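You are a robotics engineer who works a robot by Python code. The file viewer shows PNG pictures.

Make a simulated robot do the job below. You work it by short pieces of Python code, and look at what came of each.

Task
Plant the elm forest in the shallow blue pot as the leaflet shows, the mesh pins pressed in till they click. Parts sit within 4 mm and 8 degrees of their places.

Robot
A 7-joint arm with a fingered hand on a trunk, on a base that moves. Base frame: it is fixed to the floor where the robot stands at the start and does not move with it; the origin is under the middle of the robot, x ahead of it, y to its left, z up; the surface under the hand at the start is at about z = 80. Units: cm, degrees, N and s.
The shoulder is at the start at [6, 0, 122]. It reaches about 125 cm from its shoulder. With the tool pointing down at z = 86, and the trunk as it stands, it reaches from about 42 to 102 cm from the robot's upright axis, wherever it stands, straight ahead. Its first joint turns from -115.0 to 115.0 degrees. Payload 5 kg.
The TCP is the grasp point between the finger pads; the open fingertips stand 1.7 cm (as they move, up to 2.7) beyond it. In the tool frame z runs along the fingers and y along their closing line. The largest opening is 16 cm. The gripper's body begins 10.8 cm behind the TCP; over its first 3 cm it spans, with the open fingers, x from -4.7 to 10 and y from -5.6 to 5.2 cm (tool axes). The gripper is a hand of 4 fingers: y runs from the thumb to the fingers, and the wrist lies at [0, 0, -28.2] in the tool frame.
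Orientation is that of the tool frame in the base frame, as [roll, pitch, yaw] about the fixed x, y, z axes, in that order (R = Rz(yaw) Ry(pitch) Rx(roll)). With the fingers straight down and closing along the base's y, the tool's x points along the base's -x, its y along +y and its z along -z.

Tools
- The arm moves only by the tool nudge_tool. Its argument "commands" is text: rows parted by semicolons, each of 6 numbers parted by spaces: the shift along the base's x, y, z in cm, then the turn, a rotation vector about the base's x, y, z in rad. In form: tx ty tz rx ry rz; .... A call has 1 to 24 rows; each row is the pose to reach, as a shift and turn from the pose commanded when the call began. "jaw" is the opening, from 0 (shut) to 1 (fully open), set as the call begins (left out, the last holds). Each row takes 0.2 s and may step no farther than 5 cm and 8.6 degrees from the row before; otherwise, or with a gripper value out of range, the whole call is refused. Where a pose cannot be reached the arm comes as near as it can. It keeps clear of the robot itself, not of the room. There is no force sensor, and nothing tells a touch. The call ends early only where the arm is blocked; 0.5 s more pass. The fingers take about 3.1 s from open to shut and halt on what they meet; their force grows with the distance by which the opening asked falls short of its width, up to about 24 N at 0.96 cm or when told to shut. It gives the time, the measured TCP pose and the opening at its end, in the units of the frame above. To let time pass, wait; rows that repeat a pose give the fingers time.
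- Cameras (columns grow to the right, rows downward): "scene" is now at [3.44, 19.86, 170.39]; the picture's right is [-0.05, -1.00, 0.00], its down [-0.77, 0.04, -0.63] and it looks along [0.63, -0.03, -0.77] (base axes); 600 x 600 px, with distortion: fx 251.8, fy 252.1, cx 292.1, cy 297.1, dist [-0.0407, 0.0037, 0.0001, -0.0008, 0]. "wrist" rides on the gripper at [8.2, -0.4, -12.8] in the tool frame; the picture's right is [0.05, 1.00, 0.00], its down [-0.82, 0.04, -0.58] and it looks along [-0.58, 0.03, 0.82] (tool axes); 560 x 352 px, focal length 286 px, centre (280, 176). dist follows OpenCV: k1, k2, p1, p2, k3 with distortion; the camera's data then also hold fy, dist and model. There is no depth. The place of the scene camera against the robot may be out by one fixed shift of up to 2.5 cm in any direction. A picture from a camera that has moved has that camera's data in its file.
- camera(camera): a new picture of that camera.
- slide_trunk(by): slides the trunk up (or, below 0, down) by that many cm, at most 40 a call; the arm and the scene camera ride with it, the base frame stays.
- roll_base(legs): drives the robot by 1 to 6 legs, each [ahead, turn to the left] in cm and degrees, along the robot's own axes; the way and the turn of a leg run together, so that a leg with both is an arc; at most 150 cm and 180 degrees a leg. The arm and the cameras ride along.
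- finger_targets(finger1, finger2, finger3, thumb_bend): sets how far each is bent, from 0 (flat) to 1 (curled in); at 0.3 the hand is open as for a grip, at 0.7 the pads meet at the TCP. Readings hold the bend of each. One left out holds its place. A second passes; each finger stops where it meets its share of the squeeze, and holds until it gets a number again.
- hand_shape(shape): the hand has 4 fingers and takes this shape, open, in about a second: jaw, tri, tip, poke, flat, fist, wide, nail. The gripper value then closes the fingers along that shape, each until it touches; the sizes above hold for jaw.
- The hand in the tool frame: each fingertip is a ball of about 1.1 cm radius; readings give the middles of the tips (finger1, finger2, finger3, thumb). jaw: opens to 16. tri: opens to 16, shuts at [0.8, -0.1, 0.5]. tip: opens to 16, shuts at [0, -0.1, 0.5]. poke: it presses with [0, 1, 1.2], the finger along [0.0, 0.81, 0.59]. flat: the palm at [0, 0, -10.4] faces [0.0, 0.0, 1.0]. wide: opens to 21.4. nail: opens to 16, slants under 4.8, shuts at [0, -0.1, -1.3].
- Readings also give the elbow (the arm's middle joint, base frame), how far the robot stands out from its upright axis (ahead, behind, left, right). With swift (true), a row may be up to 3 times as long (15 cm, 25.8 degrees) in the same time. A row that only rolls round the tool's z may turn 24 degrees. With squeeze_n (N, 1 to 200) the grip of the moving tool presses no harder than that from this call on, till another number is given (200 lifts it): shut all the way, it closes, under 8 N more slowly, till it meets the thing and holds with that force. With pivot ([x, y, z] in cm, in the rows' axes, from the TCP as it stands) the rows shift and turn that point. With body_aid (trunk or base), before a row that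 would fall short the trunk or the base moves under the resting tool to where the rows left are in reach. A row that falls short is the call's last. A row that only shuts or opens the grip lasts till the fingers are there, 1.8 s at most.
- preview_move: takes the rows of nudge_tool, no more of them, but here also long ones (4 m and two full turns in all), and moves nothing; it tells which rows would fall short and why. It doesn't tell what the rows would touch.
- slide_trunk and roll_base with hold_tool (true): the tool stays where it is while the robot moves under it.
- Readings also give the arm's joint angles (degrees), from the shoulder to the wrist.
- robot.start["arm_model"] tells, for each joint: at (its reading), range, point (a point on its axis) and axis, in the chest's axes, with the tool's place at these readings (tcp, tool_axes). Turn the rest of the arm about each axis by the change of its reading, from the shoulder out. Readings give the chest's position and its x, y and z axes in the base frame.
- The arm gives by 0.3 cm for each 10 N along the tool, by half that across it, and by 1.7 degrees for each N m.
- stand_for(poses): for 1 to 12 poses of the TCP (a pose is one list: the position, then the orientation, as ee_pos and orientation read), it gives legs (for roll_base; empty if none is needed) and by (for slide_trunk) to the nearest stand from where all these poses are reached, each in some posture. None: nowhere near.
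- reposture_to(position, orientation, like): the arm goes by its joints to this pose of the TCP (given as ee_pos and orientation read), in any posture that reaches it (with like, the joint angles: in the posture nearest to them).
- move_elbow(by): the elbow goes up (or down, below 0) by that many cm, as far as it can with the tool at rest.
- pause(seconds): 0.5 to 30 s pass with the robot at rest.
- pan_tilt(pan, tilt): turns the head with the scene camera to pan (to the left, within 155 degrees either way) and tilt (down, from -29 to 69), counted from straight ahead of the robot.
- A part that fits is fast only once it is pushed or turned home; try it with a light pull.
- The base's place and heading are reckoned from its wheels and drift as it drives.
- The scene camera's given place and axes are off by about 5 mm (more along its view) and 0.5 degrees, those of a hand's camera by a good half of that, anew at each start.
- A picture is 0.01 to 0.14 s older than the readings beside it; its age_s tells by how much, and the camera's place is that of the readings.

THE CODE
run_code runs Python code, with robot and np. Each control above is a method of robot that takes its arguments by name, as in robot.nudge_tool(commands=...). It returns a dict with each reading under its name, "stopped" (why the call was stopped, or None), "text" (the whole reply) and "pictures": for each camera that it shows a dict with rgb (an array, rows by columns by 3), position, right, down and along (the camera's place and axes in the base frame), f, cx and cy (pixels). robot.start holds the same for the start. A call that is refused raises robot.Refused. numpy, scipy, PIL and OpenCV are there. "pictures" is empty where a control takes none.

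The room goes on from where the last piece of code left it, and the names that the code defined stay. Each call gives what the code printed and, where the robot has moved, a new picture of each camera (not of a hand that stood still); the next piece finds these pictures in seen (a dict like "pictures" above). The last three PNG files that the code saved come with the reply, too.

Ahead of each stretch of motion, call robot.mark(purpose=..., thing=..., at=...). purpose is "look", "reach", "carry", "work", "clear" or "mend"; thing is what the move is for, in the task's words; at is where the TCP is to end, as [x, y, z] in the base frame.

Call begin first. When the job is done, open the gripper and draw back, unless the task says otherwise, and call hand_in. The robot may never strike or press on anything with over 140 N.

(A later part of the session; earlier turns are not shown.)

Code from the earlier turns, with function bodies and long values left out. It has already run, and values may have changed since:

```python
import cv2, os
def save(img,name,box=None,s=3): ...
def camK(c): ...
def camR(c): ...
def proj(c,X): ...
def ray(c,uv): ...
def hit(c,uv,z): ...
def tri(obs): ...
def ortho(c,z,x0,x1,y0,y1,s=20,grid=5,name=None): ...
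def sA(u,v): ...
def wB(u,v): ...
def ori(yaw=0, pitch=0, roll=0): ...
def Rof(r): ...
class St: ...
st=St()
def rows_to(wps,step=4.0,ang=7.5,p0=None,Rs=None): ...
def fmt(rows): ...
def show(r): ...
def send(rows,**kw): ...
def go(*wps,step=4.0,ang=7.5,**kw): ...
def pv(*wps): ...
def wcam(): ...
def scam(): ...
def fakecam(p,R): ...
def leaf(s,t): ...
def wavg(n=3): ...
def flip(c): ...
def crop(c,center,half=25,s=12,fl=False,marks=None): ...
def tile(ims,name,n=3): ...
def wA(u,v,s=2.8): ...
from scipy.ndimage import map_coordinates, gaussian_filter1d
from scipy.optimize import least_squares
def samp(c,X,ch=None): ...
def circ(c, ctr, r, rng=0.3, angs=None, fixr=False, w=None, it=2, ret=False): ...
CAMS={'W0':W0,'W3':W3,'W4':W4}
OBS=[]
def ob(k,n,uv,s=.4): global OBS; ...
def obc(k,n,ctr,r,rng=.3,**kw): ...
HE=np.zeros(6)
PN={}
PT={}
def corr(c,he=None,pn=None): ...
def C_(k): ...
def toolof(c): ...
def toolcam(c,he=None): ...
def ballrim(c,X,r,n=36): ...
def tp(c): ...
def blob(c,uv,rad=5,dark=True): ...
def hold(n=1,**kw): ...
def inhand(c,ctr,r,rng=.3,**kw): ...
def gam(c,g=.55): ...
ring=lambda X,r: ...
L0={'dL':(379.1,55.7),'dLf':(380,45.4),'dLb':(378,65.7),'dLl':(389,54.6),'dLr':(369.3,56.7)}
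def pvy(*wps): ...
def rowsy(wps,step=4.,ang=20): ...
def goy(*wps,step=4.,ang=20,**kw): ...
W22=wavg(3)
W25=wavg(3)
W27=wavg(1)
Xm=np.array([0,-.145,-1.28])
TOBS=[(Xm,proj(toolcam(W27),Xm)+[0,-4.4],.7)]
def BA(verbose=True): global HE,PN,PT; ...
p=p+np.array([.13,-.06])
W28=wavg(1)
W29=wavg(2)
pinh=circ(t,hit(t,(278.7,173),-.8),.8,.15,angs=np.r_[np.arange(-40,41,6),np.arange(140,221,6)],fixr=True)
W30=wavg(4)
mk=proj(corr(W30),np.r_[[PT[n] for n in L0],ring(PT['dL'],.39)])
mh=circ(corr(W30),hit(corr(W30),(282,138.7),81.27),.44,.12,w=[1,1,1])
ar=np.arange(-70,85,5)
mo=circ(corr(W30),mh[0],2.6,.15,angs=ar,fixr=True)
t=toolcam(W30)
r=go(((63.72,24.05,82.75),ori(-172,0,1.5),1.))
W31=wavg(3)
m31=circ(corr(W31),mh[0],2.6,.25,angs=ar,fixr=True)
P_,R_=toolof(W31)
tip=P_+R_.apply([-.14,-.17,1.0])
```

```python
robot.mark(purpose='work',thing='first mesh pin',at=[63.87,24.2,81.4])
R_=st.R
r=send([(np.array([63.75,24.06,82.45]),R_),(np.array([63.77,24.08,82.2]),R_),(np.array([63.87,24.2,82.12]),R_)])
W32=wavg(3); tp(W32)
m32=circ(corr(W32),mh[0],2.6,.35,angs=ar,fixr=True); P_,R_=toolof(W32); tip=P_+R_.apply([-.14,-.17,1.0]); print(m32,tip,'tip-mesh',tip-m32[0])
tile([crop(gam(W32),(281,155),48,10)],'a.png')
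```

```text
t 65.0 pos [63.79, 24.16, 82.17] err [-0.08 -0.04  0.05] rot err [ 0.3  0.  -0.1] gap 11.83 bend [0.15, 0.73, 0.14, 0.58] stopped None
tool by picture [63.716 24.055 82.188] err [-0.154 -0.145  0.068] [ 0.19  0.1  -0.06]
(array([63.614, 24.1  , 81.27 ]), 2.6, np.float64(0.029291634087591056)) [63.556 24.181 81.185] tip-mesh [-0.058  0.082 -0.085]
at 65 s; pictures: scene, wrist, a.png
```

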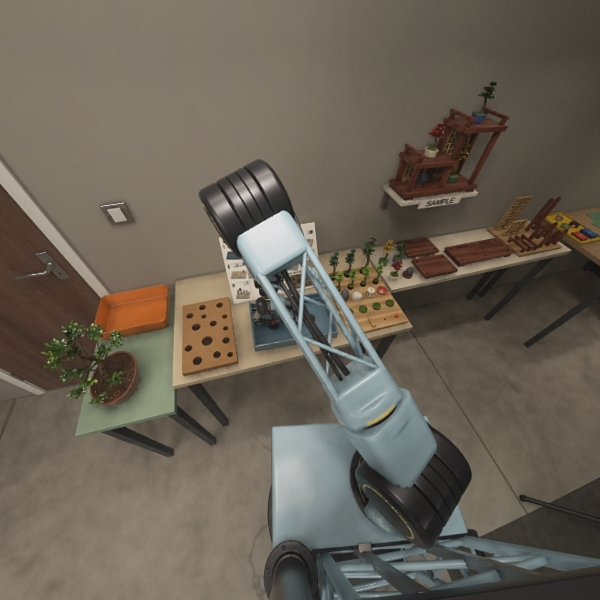

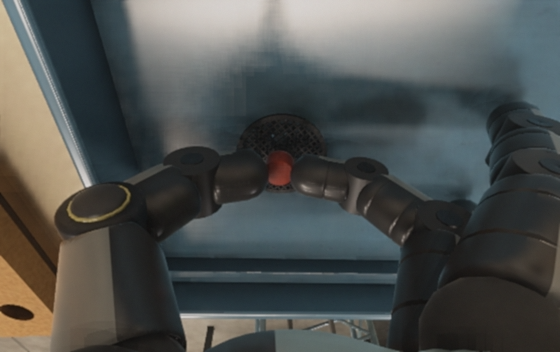

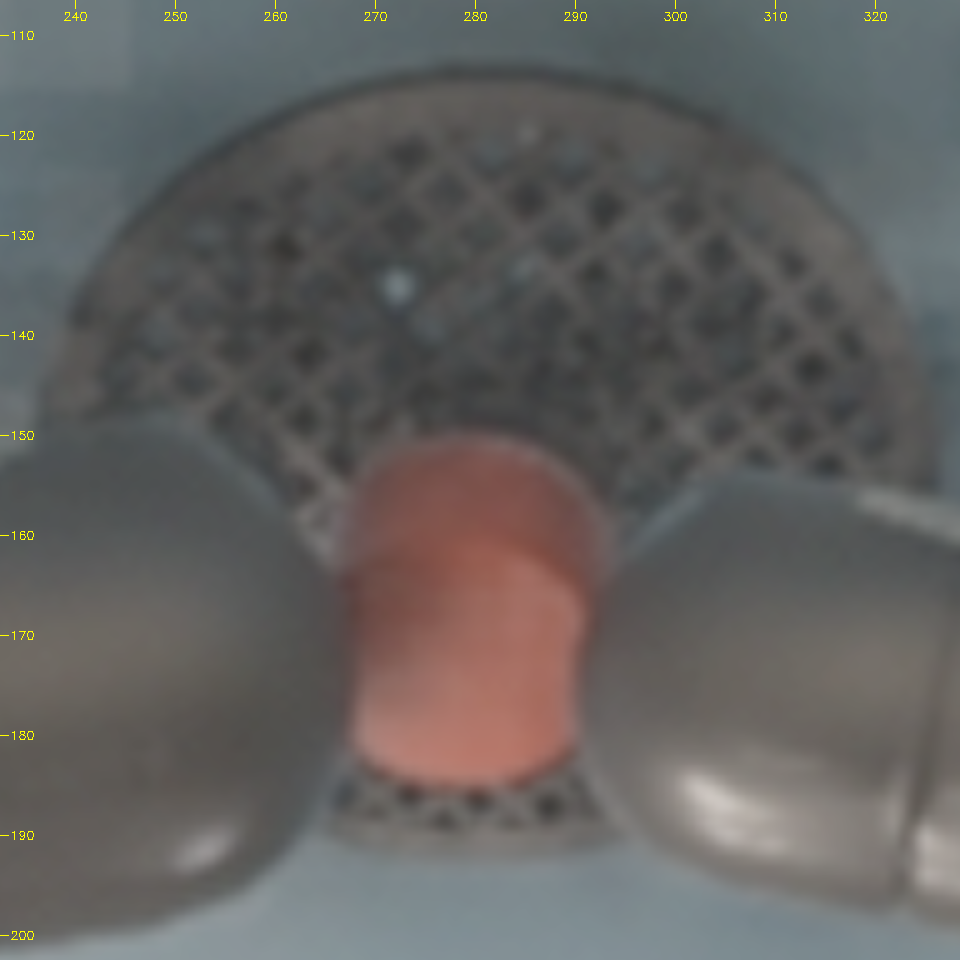

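```python
r=send([(np.array([63.9,24.24,82.0]),st.R),(np.array([63.9,24.24,81.75]),st.R)])
W33=wavg(3); tp(W33); print(r['fingertips'])
m33=circ(corr(W33),mh[0],2.6,.35,angs=ar,fixr=True); P_,R_=toolof(W33); tip=P_+R_.apply([-.14,-.17,1.0]); print(m33,tip,'tip-mesh',tip-m33[0])
tile([crop(gam(W33),(281,155),48,10)],'a.png')
```

```text
t 65.9 pos [63.98, 24.14, 82.03] err [ 0.08 -0.1   0.28] rot err [ 0.3  0.  -0.1] gap 11.84 bend [0.15, 0.73, 0.14, 0.58] stopped None
tool by picture [63.694 24.269 81.891] err [-0.206  0.029  0.141] [ 0.23  0.2  -0.02]
[[3.05, 10.99, -0.39], [-0.04, 1.45, -1.17], [-2.94, 11.03, -0.43], [0.03, -1.89, -1.34]]
(array([63.446, 24.415, 81.27 ]), 2.6, np.float64(0.018870258695371955)) [63.532 24.396 80.888] tip-mesh [ 0.086 -0.018 -0.382]
at 66 s; pictures: scene, wrist, a.png
```

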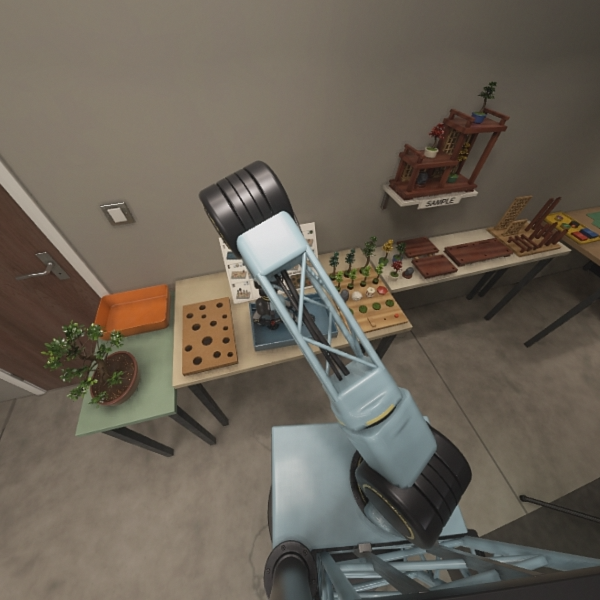

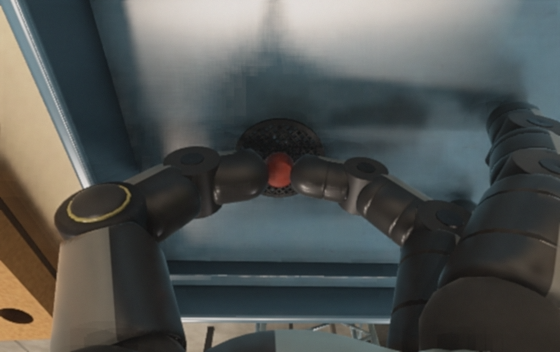

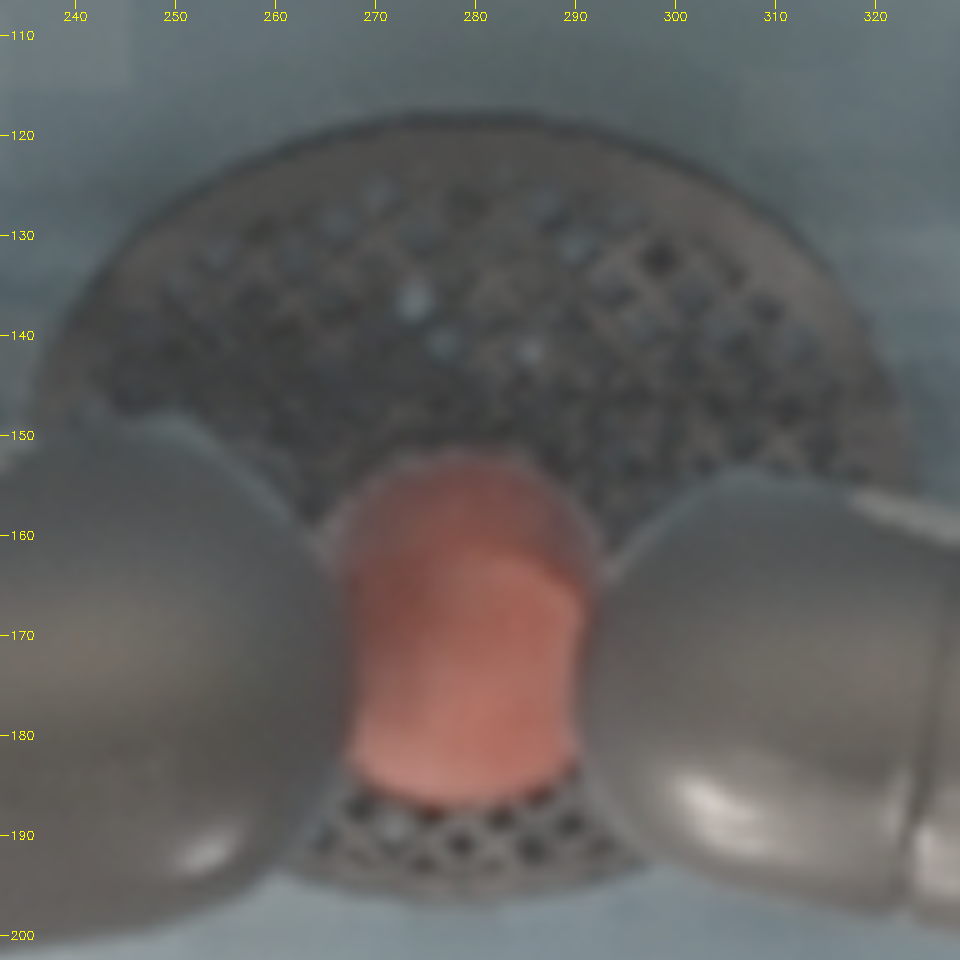

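```python
pc=(PT['dL']+PT['dR'])/2; pu=PT['dR']-PT['dL']; pu[2]=0; print(np.linalg.norm(pu)); pu/=np.linalg.norm(pu); pvv=np.array([-pu[1],pu[0],0]); print(pc,pu,pvv,np.degrees(np.arctan2(pvv[1],pvv[0])))
def pot(u,v,z): 
    u,v,z=np.broadcast_arrays(np.asarray(u,float),np.asarray(v,float),np.asarray(z,float))
    return np.array([pc[0],pc[1],0])+u[...,None]*pu+v[...,None]*pvv+z[...,None]*np.array([0,0,1.])
def portho(c,z,u0,u1,v0,v1,s=25):
    U,V=np.meshgrid(u0+(np.arange(int((u1-u0)*s))+.5)/s,v1-(np.arange(int((v1-v0)*s))+.5)/s)
    uv=proj(c,pot(U,V,z)).astype(np.float32); im=cv2.remap(c['rgb'],uv[...,0],uv[...,1],cv2.INTER_CUBIC)
    for u in range(int(np.ceil(u0)),int(u1)+1):
        x=int((u-u0)*s); cv2.line(im,(x,0),(x,6),(255,255,0),1)
        if u%2==0: cv2.putText(im,str(u),(x-8,18),0,.4,(255,255,0),1)
    for v in range(int(np.ceil(v0)),int(v1)+1):
        y=int((v1-v)*s); cv2.line(im,(0,y),(6,y),(255,255,0),1)
        if v%2==0: cv2.putText(im,str(v),(8,y+4),0,.4,(255,255,0),1)
    return im
tile([portho(gam(corr(c),.7),84.8,-26,0,-14,4,24) for c in (W22,W25,W30,W31,W32,W33)],'a.png')
```

```text
16.063366178232755
[64.756 16.333 81.088] [ 0.136 -0.991  0.   ] [0.991 0.136 0.   ] 7.827950407041547
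at 66 s; pictures: a.png
```

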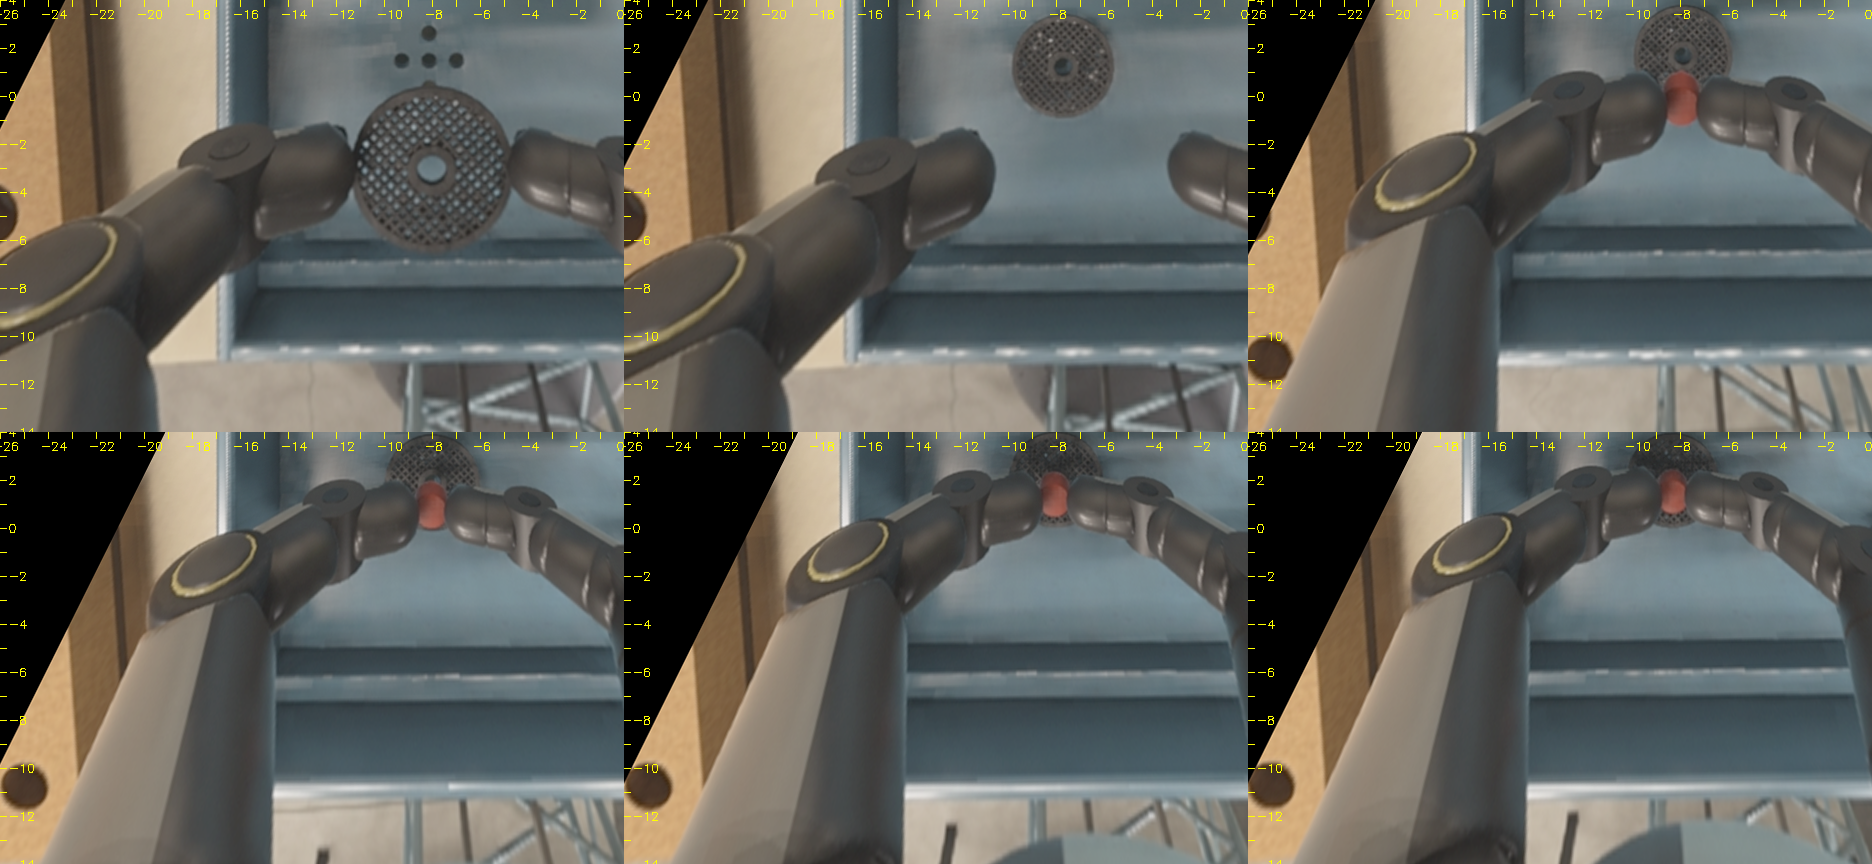

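```python
def edgeline(c,A,B,rng=4,w=None,n=24):
    a,b=proj(c,A),proj(c,B); d=(b-a)/np.linalg.norm(b-a); nn=np.array([-d[1],d[0]])
    ts=np.linspace(0,1,n); offs=np.linspace(-rng,rng,int(rng*10)+1); im=c['rgb'].astype(float); pts=[]
    for t_ in ts:
        uv=a+(b-a)*t_+offs[:,None,None]*nn+np.linspace(-2,2,5)[None,:,None]*d
        if uv[...,0].min()<1 or uv[...,0].max()>558 or uv[...,1].min()<1 or uv[...,1].max()>350: continue
        I=np.stack([map_coordinates(im[...,k],[uv[...,1],uv[...,0]],order=1) for k in range(3)],-1).mean(1)
        G=gaussian_filter1d(I,3,axis=0,order=1,mode='nearest'); g=np.linalg.norm(G,axis=1) if w is None else np.abs(G@np.array(w,float))
        k=g[2:-2].argmax()+2; pts.append((t_,offs[k]))
    pts=np.array(pts)
    if len(pts)<6: return None
    s=least_squares(lambda p:p[0]+p[1]*pts[:,0]-pts[:,1],[np.median(pts[:,1]),0],loss='cauchy',f_scale=.3)
    if np.median(np.abs(s.fun))>.5: return None
    return np.array([a+(b-a)*t_+(s.x[0]+s.x[1]*t_)*nn for t_ in (pts[0,0],pts[-1,0])])
G0=dict(bo=11.2,bi=10.55,bl=9.2,ao=17.2,ai=16.5,zr=84.8,zf=81.1,zl=82.25,du=0,dv=0,dy=0)
def linedef(n,g):
    d={'Fo':(0,-g['bo'],g['zr']),'Ff':(0,-g['bl'],g['zf']),'Fl':(0,-g['bi'],g['zl']),'Lo':(1,-g['ao'],g['zr']),'Lf':(1,-g['ai'],g['zf'])}[n]
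    return d
def lineAB(n,g,t0,t1):
    k,o,z=linedef(n,g); return (pot(t0,o,z),pot(t1,o,z)) if k==0 else (pot(o,t0,z),pot(o,t1,z))
LOBS={}
CAMS.update(W25=W25,W30=W30,W31=W31,W32=W32,W33=W33)
rngs={'W22':dict(Fo=(-16,0),Ff=(-5,0),Fl=(-15,0),Lo=(0,6),Lf=(0,6)),'W25':dict(Fo=(-16,0),Ff=(-14,-1),Fl=(-15,0),Lo=(0,6),Lf=(0,6))}
for k in ('W30','W31','W32','W33'): rngs[k]=dict(Fo=(-14,-1),Ff=(-15,-1),Fl=(-15,-1),Lo=(1.5,7),Lf=(1,7))
ims=[]
for k,d in rngs.items():
    c=corr(CAMS[k]); im=cv2.resize(gam(c,.7)['rgb'],None,fx=1.7,fy=1.7,interpolation=cv2.INTER_CUBIC)
    for n,(t0,t1) in d.items():
        E=edgeline(c,*lineAB(n,G0,t0,t1),rng=5,w=[1,0,-1] if n in('Fo','Lo') else [1,1,1])
        if E is None: print('none',k,n); continue
        LOBS[k,n]=E
        for p_ in np.linspace(E[0],E[1],8): cv2.circle(im,tuple(np.round((p_+.5)*1.7-.5).astype(int)),1,(255,0,0),-1)
    ims.append(im)
tile(ims,'a.png',2)
```

```text
at 66 s; pictures: a.png
```

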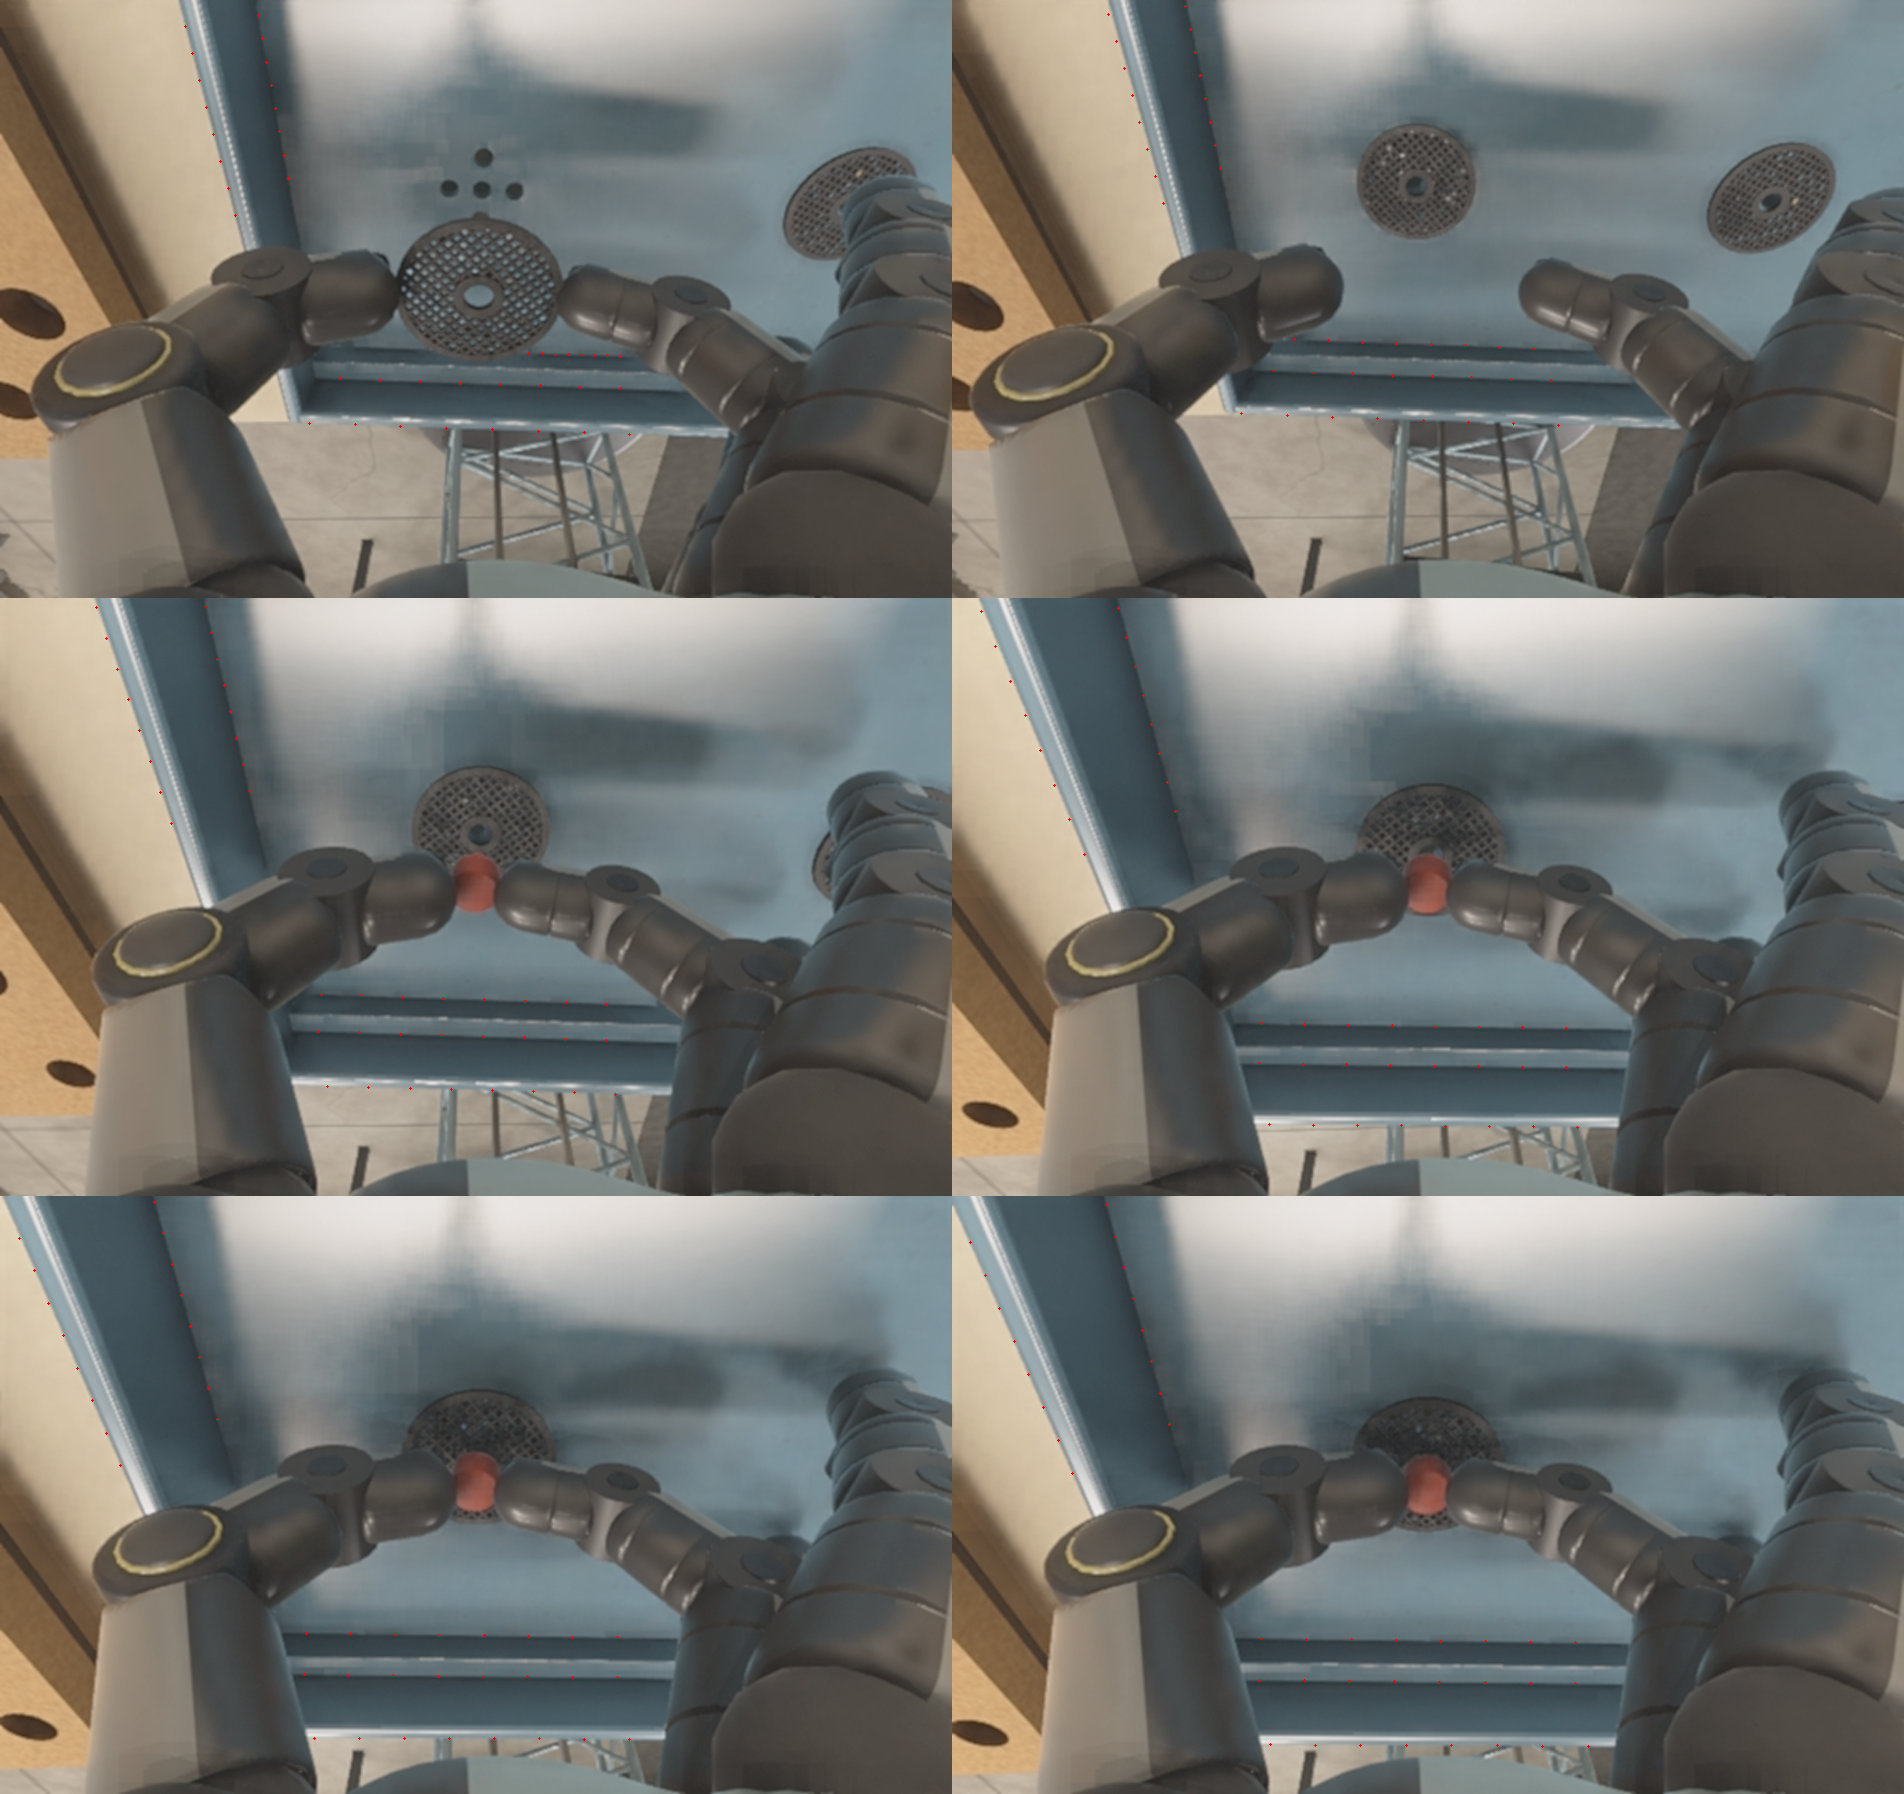

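```python
RD={'W22':None}
def nearest_log(c):
    P_,_=toolof(c); d=[np.linalg.norm(np.array(l[2]['ee_pos'])-P_) for l in st.log]; return st.log[int(np.argmin(d))][2]
reads={'W22':[63.32,24.31,87.675],'W25':[63.45,23.42,88.26],'W30':[63.77,24.1,84.53],'W31':[63.8,24.04,82.82],'W32':[63.79,24.16,82.17],'W33':[63.98,24.14,82.03]}
dobs={o[1]:o[2] for o in OBS if o[0]=='W22'}
duv={'dL':(-8,0),'dLb':(-8,1.4),'dLl':(-9.4,0),'dLr':(-6.6,0)}
mobs={'W25':np.array([272.7,108.8]),'W30':proj(corr(W30),mh[0])}
def localBA(ks):
    gk=['bo','bi','bl','ao','ai','zr','zf','zl','du','dv','dy']
    def P3(g,u,v,z):
        a_=np.radians(g['dy']); return pot(g['du']+u*np.cos(a_)-v*np.sin(a_),g['dv']+u*np.sin(a_)+v*np.cos(a_),z)
    def f(x):
        g=dict(zip(gk,x)); m=x[11:13]; pn=x[13:].reshape(-1,6); r=[]
        for j,k in enumerate(ks):
            c=corr(CAMS[k],HE,pn[j]); A=camR(CAMS[k])
            for (kk,n),E in LOBS.items():
                if kk!=k: continue
                t_,o,z=linedef(n,g); a_,b_=proj(c,[P3(g,-14,o,z),P3(g,-2,o,z)] if t_==0 else [P3(g,o,0,z),P3(g,o,5,z)])
                d=(b_-a_)/np.linalg.norm(b_-a_); r+=list((E-a_)@[-d[1],d[0]]/.35)
            if k=='W22':
                for n,uv in dobs.items(): r+=list((proj(c,P3(g,*duv[n],g['zf']))-uv)/.3)
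            if k in mobs: r+=list((proj(c,P3(g,m[0],m[1],g['zf']+.17))-mobs[k])/.35)
            dr=(np.array(reads[k])-toolof(CAMS[k])[0])/2
            r+=list((pn[j][:3]@A-dr)/.06)+list(pn[j][3:]/np.radians(.09))
        r+=[(g['zf']-81.1)/.1]
        return np.array(r)
    s=least_squares(f,np.r_[[G0[k] for k in gk],-7.7,-.2,np.zeros(6*len(ks))],loss='soft_l1',f_scale=2); x=s.x
    g=dict(zip(gk,x)); print({k:round(v,2) for k,v in g.items()},'mesh',x[11:13],'rms',np.sqrt(np.mean(s.fun**2)))
    D=P3(g,-8,0,g['zf']); print('drain',D); out={}
    for j,k in enumerate(ks):
        c=corr(CAMS[k],np.zeros(6),x[13+6*j:19+6*j]); P_,R_=toolof(c); out[k]=corr(c)
        print(k,'tcp',P_,'tip-drain',P_+R_.apply([-.14,-.17,.95])-D)
    return g,D,out
g,DL,cc=localBA(list(reads))
for k in ('W31','W32','W33'): print(k,circ(cc[k],[*DL[:2],g['zf']+.1],2.6,.4,angs=np.r_[np.arange(-60,75,5),np.arange(172,205,3)] if k!='W31' else ar,fixr=False)[:2])
```

```text
{'bo': np.float64(11.15), 'bi': np.float64(10.37), 'bl': np.float64(9.25), 'ao': np.float64(16.93), 'ai': np.float64(16.21), 'zr': np.float64(84.84), 'zf': np.float64(81.13), 'zl': np.float64(82.46), 'du': np.float64(-0.06), 'dv': np.float64(0.01), 'dy': np.float64(0.25)} mesh [-7.736 -0.124] rms 0.4338268222154703
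drain [63.633 24.317 81.13 ]
W22 tcp [63.268 24.306 87.696] tip-drain [-0.527  0.138  5.615]
W25 tcp [63.35  23.317 88.177] tip-drain [-0.446 -0.854  6.096]
W30 tcp [63.773 24.103 84.523] tip-drain [-0.02  -0.069  2.441]
W31 tcp [63.731 24.061 82.758] tip-drain [-0.065 -0.129  0.674]
W32 tcp [63.765 24.092 82.172] tip-drain [-0.029 -0.099  0.088]
W33 tcp [63.863 24.197 81.958] tip-drain [ 0.069  0.006 -0.126]
W31 (array([63.877, 24.231, 81.23 ]), np.float64(2.3419067822908457))
W32 (array([63.856, 24.194, 81.23 ]), np.float64(2.4189140835914213))
W33 (array([63.48 , 24.354, 81.23 ]), np.float64(2.6650004912548413))
at 66 s; pictures: none, as the robot has not moved
```

```python
def regis(k,c,r,ranges=dict(Fo=(-14,-1),Ff=(-15,-1),Fl=(-15,-1),Lo=(1.5,7),Lf=(1,7))):
    CAMS[k]=c; reads[k]=r['ee_pos']
    for n,(t0,t1) in ranges.items():
        E=edgeline(corr(c),*lineAB(n,G0,t0,t1),rng=5,w=[1,0,-1] if n in('Fo','Lo') else [1,1,1])
        if E is not None: LOBS[k,n]=E
r=send([(np.array([63.84,24.24,81.55]),st.R),(np.array([63.82,24.24,81.35]),st.R)])
W34=wavg(3); tp(W34); print(r['fingertips'])
regis('W34',W34,r); g,DL,cc=localBA(list(reads))
tile([crop(gam(c),(281,160),45,7) for c in (W32,W33,W34)],'a.png')
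```

```text
t 66.5 pos [63.99, 24.23, 81.67] err [ 0.17 -0.01  0.32] rot err [ 0.3  0.  -0.1] gap 12.52 bend [0.08, 0.73, 0.08, 0.58] stopped None
tool by picture [63.802 24.284 81.739] err [-0.018  0.044  0.389] [0.11 0.09 0.04]
[[3.03, 11.77, -1.03], [-0.04, 1.45, -1.17], [-2.98, 11.87, -1.02], [0.03, -1.89, -1.34]]
{'bo': np.float64(11.16), 'bi': np.float64(10.38), 'bl': np.float64(9.25), 'ao': np.float64(16.94), 'ai': np.float64(16.21), 'zr': np.float64(84.83), 'zf': np.float64(81.12), 'zl': np.float64(82.44), 'du': np.float64(-0.06), 'dv': np.float64(0.01), 'dy': np.float64(0.25)} mesh [-7.736 -0.124] rms 0.4423989639543226
drain [63.634 24.318 81.121]
W22 tcp [63.271 24.307 87.693] tip-drain [-0.524  0.138  5.622]
W25 tcp [63.353 23.317 88.174] tip-drain [-0.443 -0.854  6.103]
W30 tcp [63.776 24.104 84.518] tip-drain [-0.018 -0.068  2.445]
W31 tcp [63.732 24.063 82.75 ] tip-drain [-0.065 -0.128  0.676]
W32 tcp [63.765 24.094 82.164] tip-drain [-0.028 -0.097  0.09 ]
W33 tcp [63.864 24.198 81.95 ] tip-drain [ 0.07   0.008 -0.124]
W34 tcp [63.89  24.252 81.739] tip-drain [ 0.096  0.061 -0.336]
at 67 s; pictures: scene, wrist, a.png
```

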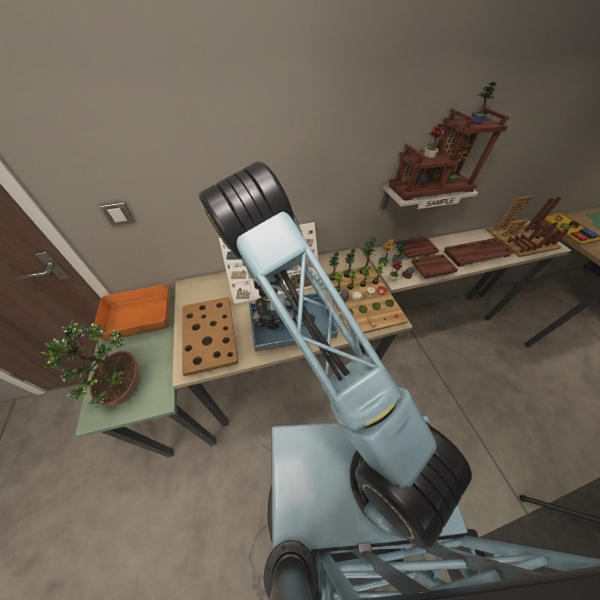

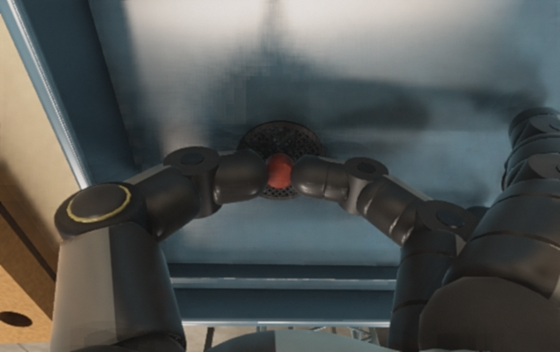

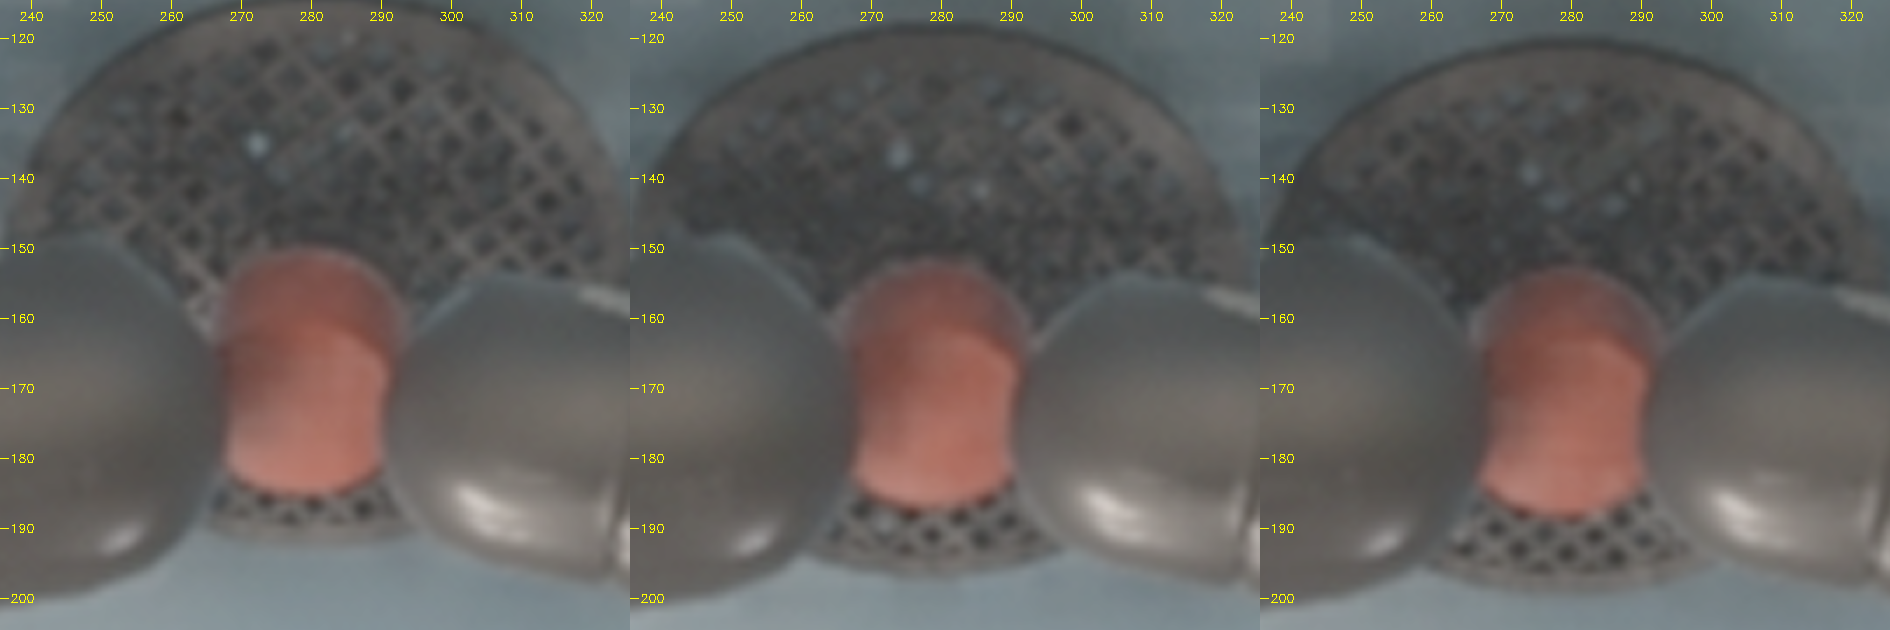

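```python
r=send([(np.array([63.76,24.2,81.15]),st.R),(np.array([63.74,24.18,80.95]),st.R)])
W35=wavg(3); tp(W35); print(r['fingertips'])
regis('W35',W35,r); g,DL,cc=localBA(list(reads))
tile([crop(gam(c),(281,160),45,7) for c in (W33,W34,W35)],'a.png')
```

```text
t 67.3 pos [63.81, 24.2, 81.21] err [0.07 0.02 0.26] rot err [ 0.4  0.1 -0.1] gap 12.58 bend [0.08, 0.73, 0.08, 0.58] stopped None
tool by picture [63.777 24.196 81.151] err [0.037 0.016 0.201] [0.24 0.06 0.01]
[[3.03, 11.77, -1.03], [-0.04, 1.45, -1.17], [-2.98, 11.87, -1.02], [0.03, -1.89, -1.34]]
{'bo': np.float64(11.18), 'bi': np.float64(10.39), 'bl': np.float64(9.26), 'ao': np.float64(16.95), 'ai': np.float64(16.22), 'zr': np.float64(84.8), 'zf': np.float64(81.1), 'zl': np.float64(82.42), 'du': np.float64(-0.06), 'dv': np.float64(0.01), 'dy': np.float64(0.25)} mesh [-7.736 -0.124] rms 0.446815970608358
drain [63.637 24.318 81.102]
W22 tcp [63.278 24.308 87.687] tip-drain [-0.52   0.139  5.635]
W25 tcp [63.36  23.317 88.169] tip-drain [-0.439 -0.854  6.117]
W30 tcp [63.783 24.105 84.509] tip-drain [-0.014 -0.067  2.456]
W31 tcp [63.738 24.064 82.739] tip-drain [-0.061 -0.127  0.684]
W32 tcp [63.771 24.095 82.152] tip-drain [-0.025 -0.096  0.097]
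W33 tcp [63.87  24.2   81.938] tip-drain [ 0.073  0.009 -0.117]
W34 tcp [63.896 24.254 81.727] tip-drain [ 0.099  0.062 -0.329]
W35 tcp [63.747 24.189 81.262] tip-drain [-0.051 -0.002 -0.794]
at 67 s; pictures: scene, wrist, a.png
```

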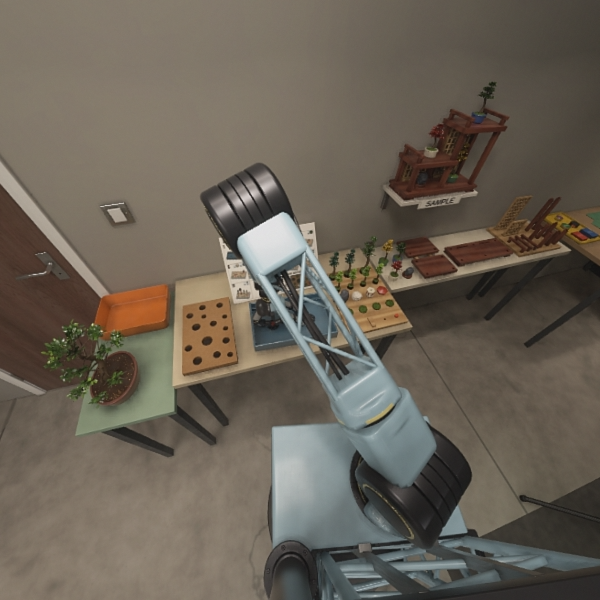

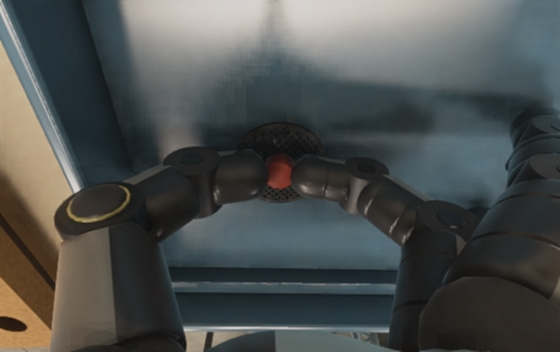

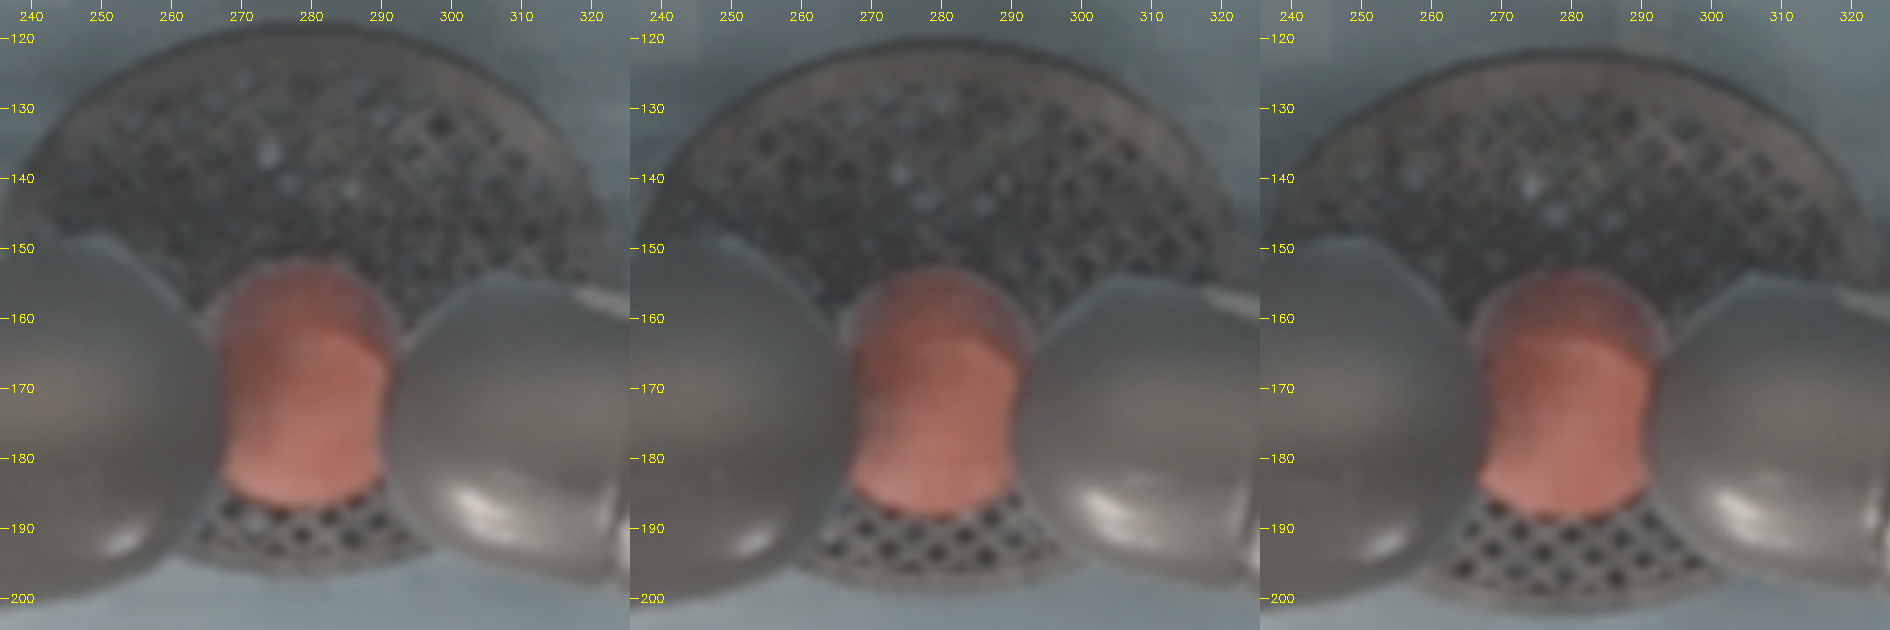

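```python
def axis_z(c,uv,D):
    d=ray(c,uv)[0]; t=((D[:2]-c['position'][:2])@d[:2])/(d[:2]@d[:2]); X=c['position']+t*d; return X
for k,v in (('W33',174.3),('W34',175.4),('W35',175.6)): print(k,axis_z(cc[k],(279,v),DL))
mk=np.r_[proj(cc['W35'],ring([*DL[:2],82.1],.8)),proj(cc['W35'],ring([*DL[:2],81.3],.8))[[0,1,11]],proj(cc['W35'],ring([*DL[:2],81.3],2.6))]
tile([crop(gam(W35),(281,162),50,11,marks=mk)],'a.png')
```

```text
W33 [63.632 24.342 82.731]
W34 [63.621 24.391 82.569]
W35 [63.628 24.358 82.347]
at 67 s; pictures: a.png
```

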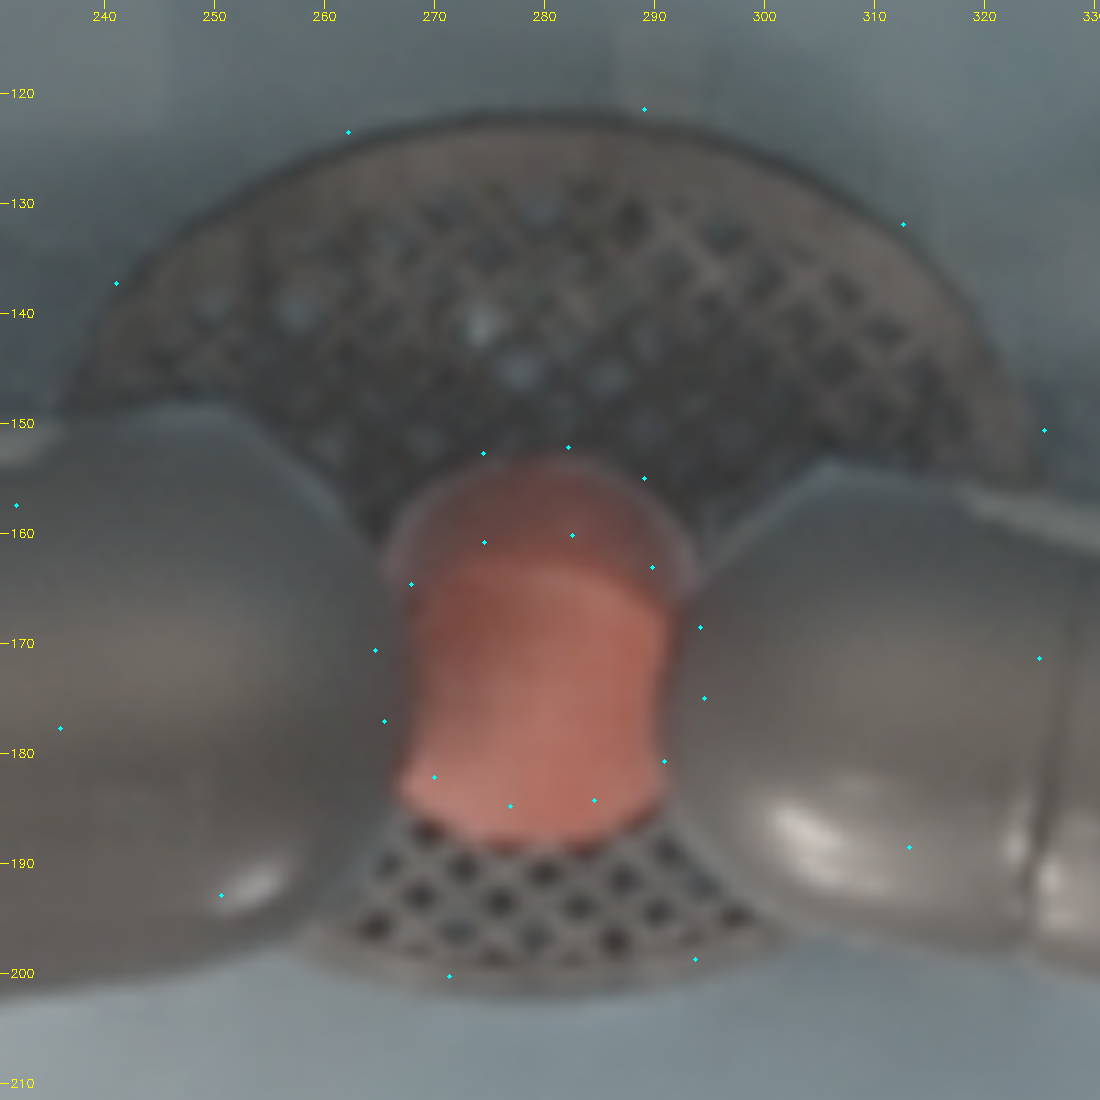

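```python
R_=st.R
r=send([(np.array([63.74,24.18,81.2]),R_)]*2+[(np.array([63.7,24.2,82.0]),R_),(np.array([63.63,24.22,82.8]),R_)],jaw=.15,squeeze_n=24)
W36=wavg(2); regis('W36',W36,r)
r=send([(np.array([63.63,24.22,82.8]),R_)]*2+[(np.array([63.62,24.22,z]),R_) for z in (82.4,82.0,81.7,81.4)],jaw=0)
print(r['fingertips'])
W37=wavg(2); tp(W37); regis('W37',W37,r); g,DL,cc=localBA(['W22','W25','W30','W35','W36','W37'])
tile([crop(gam(c),(281,160),50,9,marks=np.r_[proj(cc[k],ring([*DL[:2],82.1],.8))]) for k,c in (('W36',W36),('W37',W37))],'a.png')
```

```text
t 68.6 pos [63.67, 24.15, 82.83] err [ 0.04 -0.07  0.03] rot err [ 0.3  0.  -0.2] gap 2.27 bend [0.03, 0.7, 0.04, 0.54] stopped None
t 71.3 pos [63.64, 24.13, 82.08] err [ 0.02 -0.09  0.68] rot err [ 0.3 -0.1  0. ] gap 0.02 bend [0.21, 0.76, 0.18, 0.87] stopped None
[[3.02, 10.26, 0.19], [0.0, 0.59, -1.34], [-2.99, 10.36, 0.16], [0.07, -0.99, -1.67]]
tool by picture [63.578 24.065 82.01 ] err [-0.042 -0.155  0.61 ] [ 0.02  0.01 -0.04]
{'bo': np.float64(11.14), 'bi': np.float64(10.37), 'bl': np.float64(9.26), 'ao': np.float64(16.95), 'ai': np.float64(16.21), 'zr': np.float64(84.81), 'zf': np.float64(81.1), 'zl': np.float64(82.42), 'du': np.float64(-0.06), 'dv': np.float64(0.02), 'dy': np.float64(0.23)} mesh [-7.734 -0.124] rms 0.42153361121958594
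drain [63.647 24.319 81.096]
W22 tcp [63.287 24.309 87.681] tip-drain [-0.522  0.14   5.634]
W25 tcp [63.369 23.318 88.164] tip-drain [-0.44  -0.854  6.118]
W30 tcp [63.795 24.104 84.508] tip-drain [-0.012 -0.069  2.46 ]
W35 tcp [63.749 24.188 81.255] tip-drain [-0.058 -0.003 -0.795]
W36 tcp [63.65  24.1   82.741] tip-drain [-0.159 -0.092  0.691]
W37 tcp [63.622 24.106 82.02 ] tip-drain [-0.183 -0.087 -0.03 ]
at 71 s; pictures: scene, wrist, a.png
```

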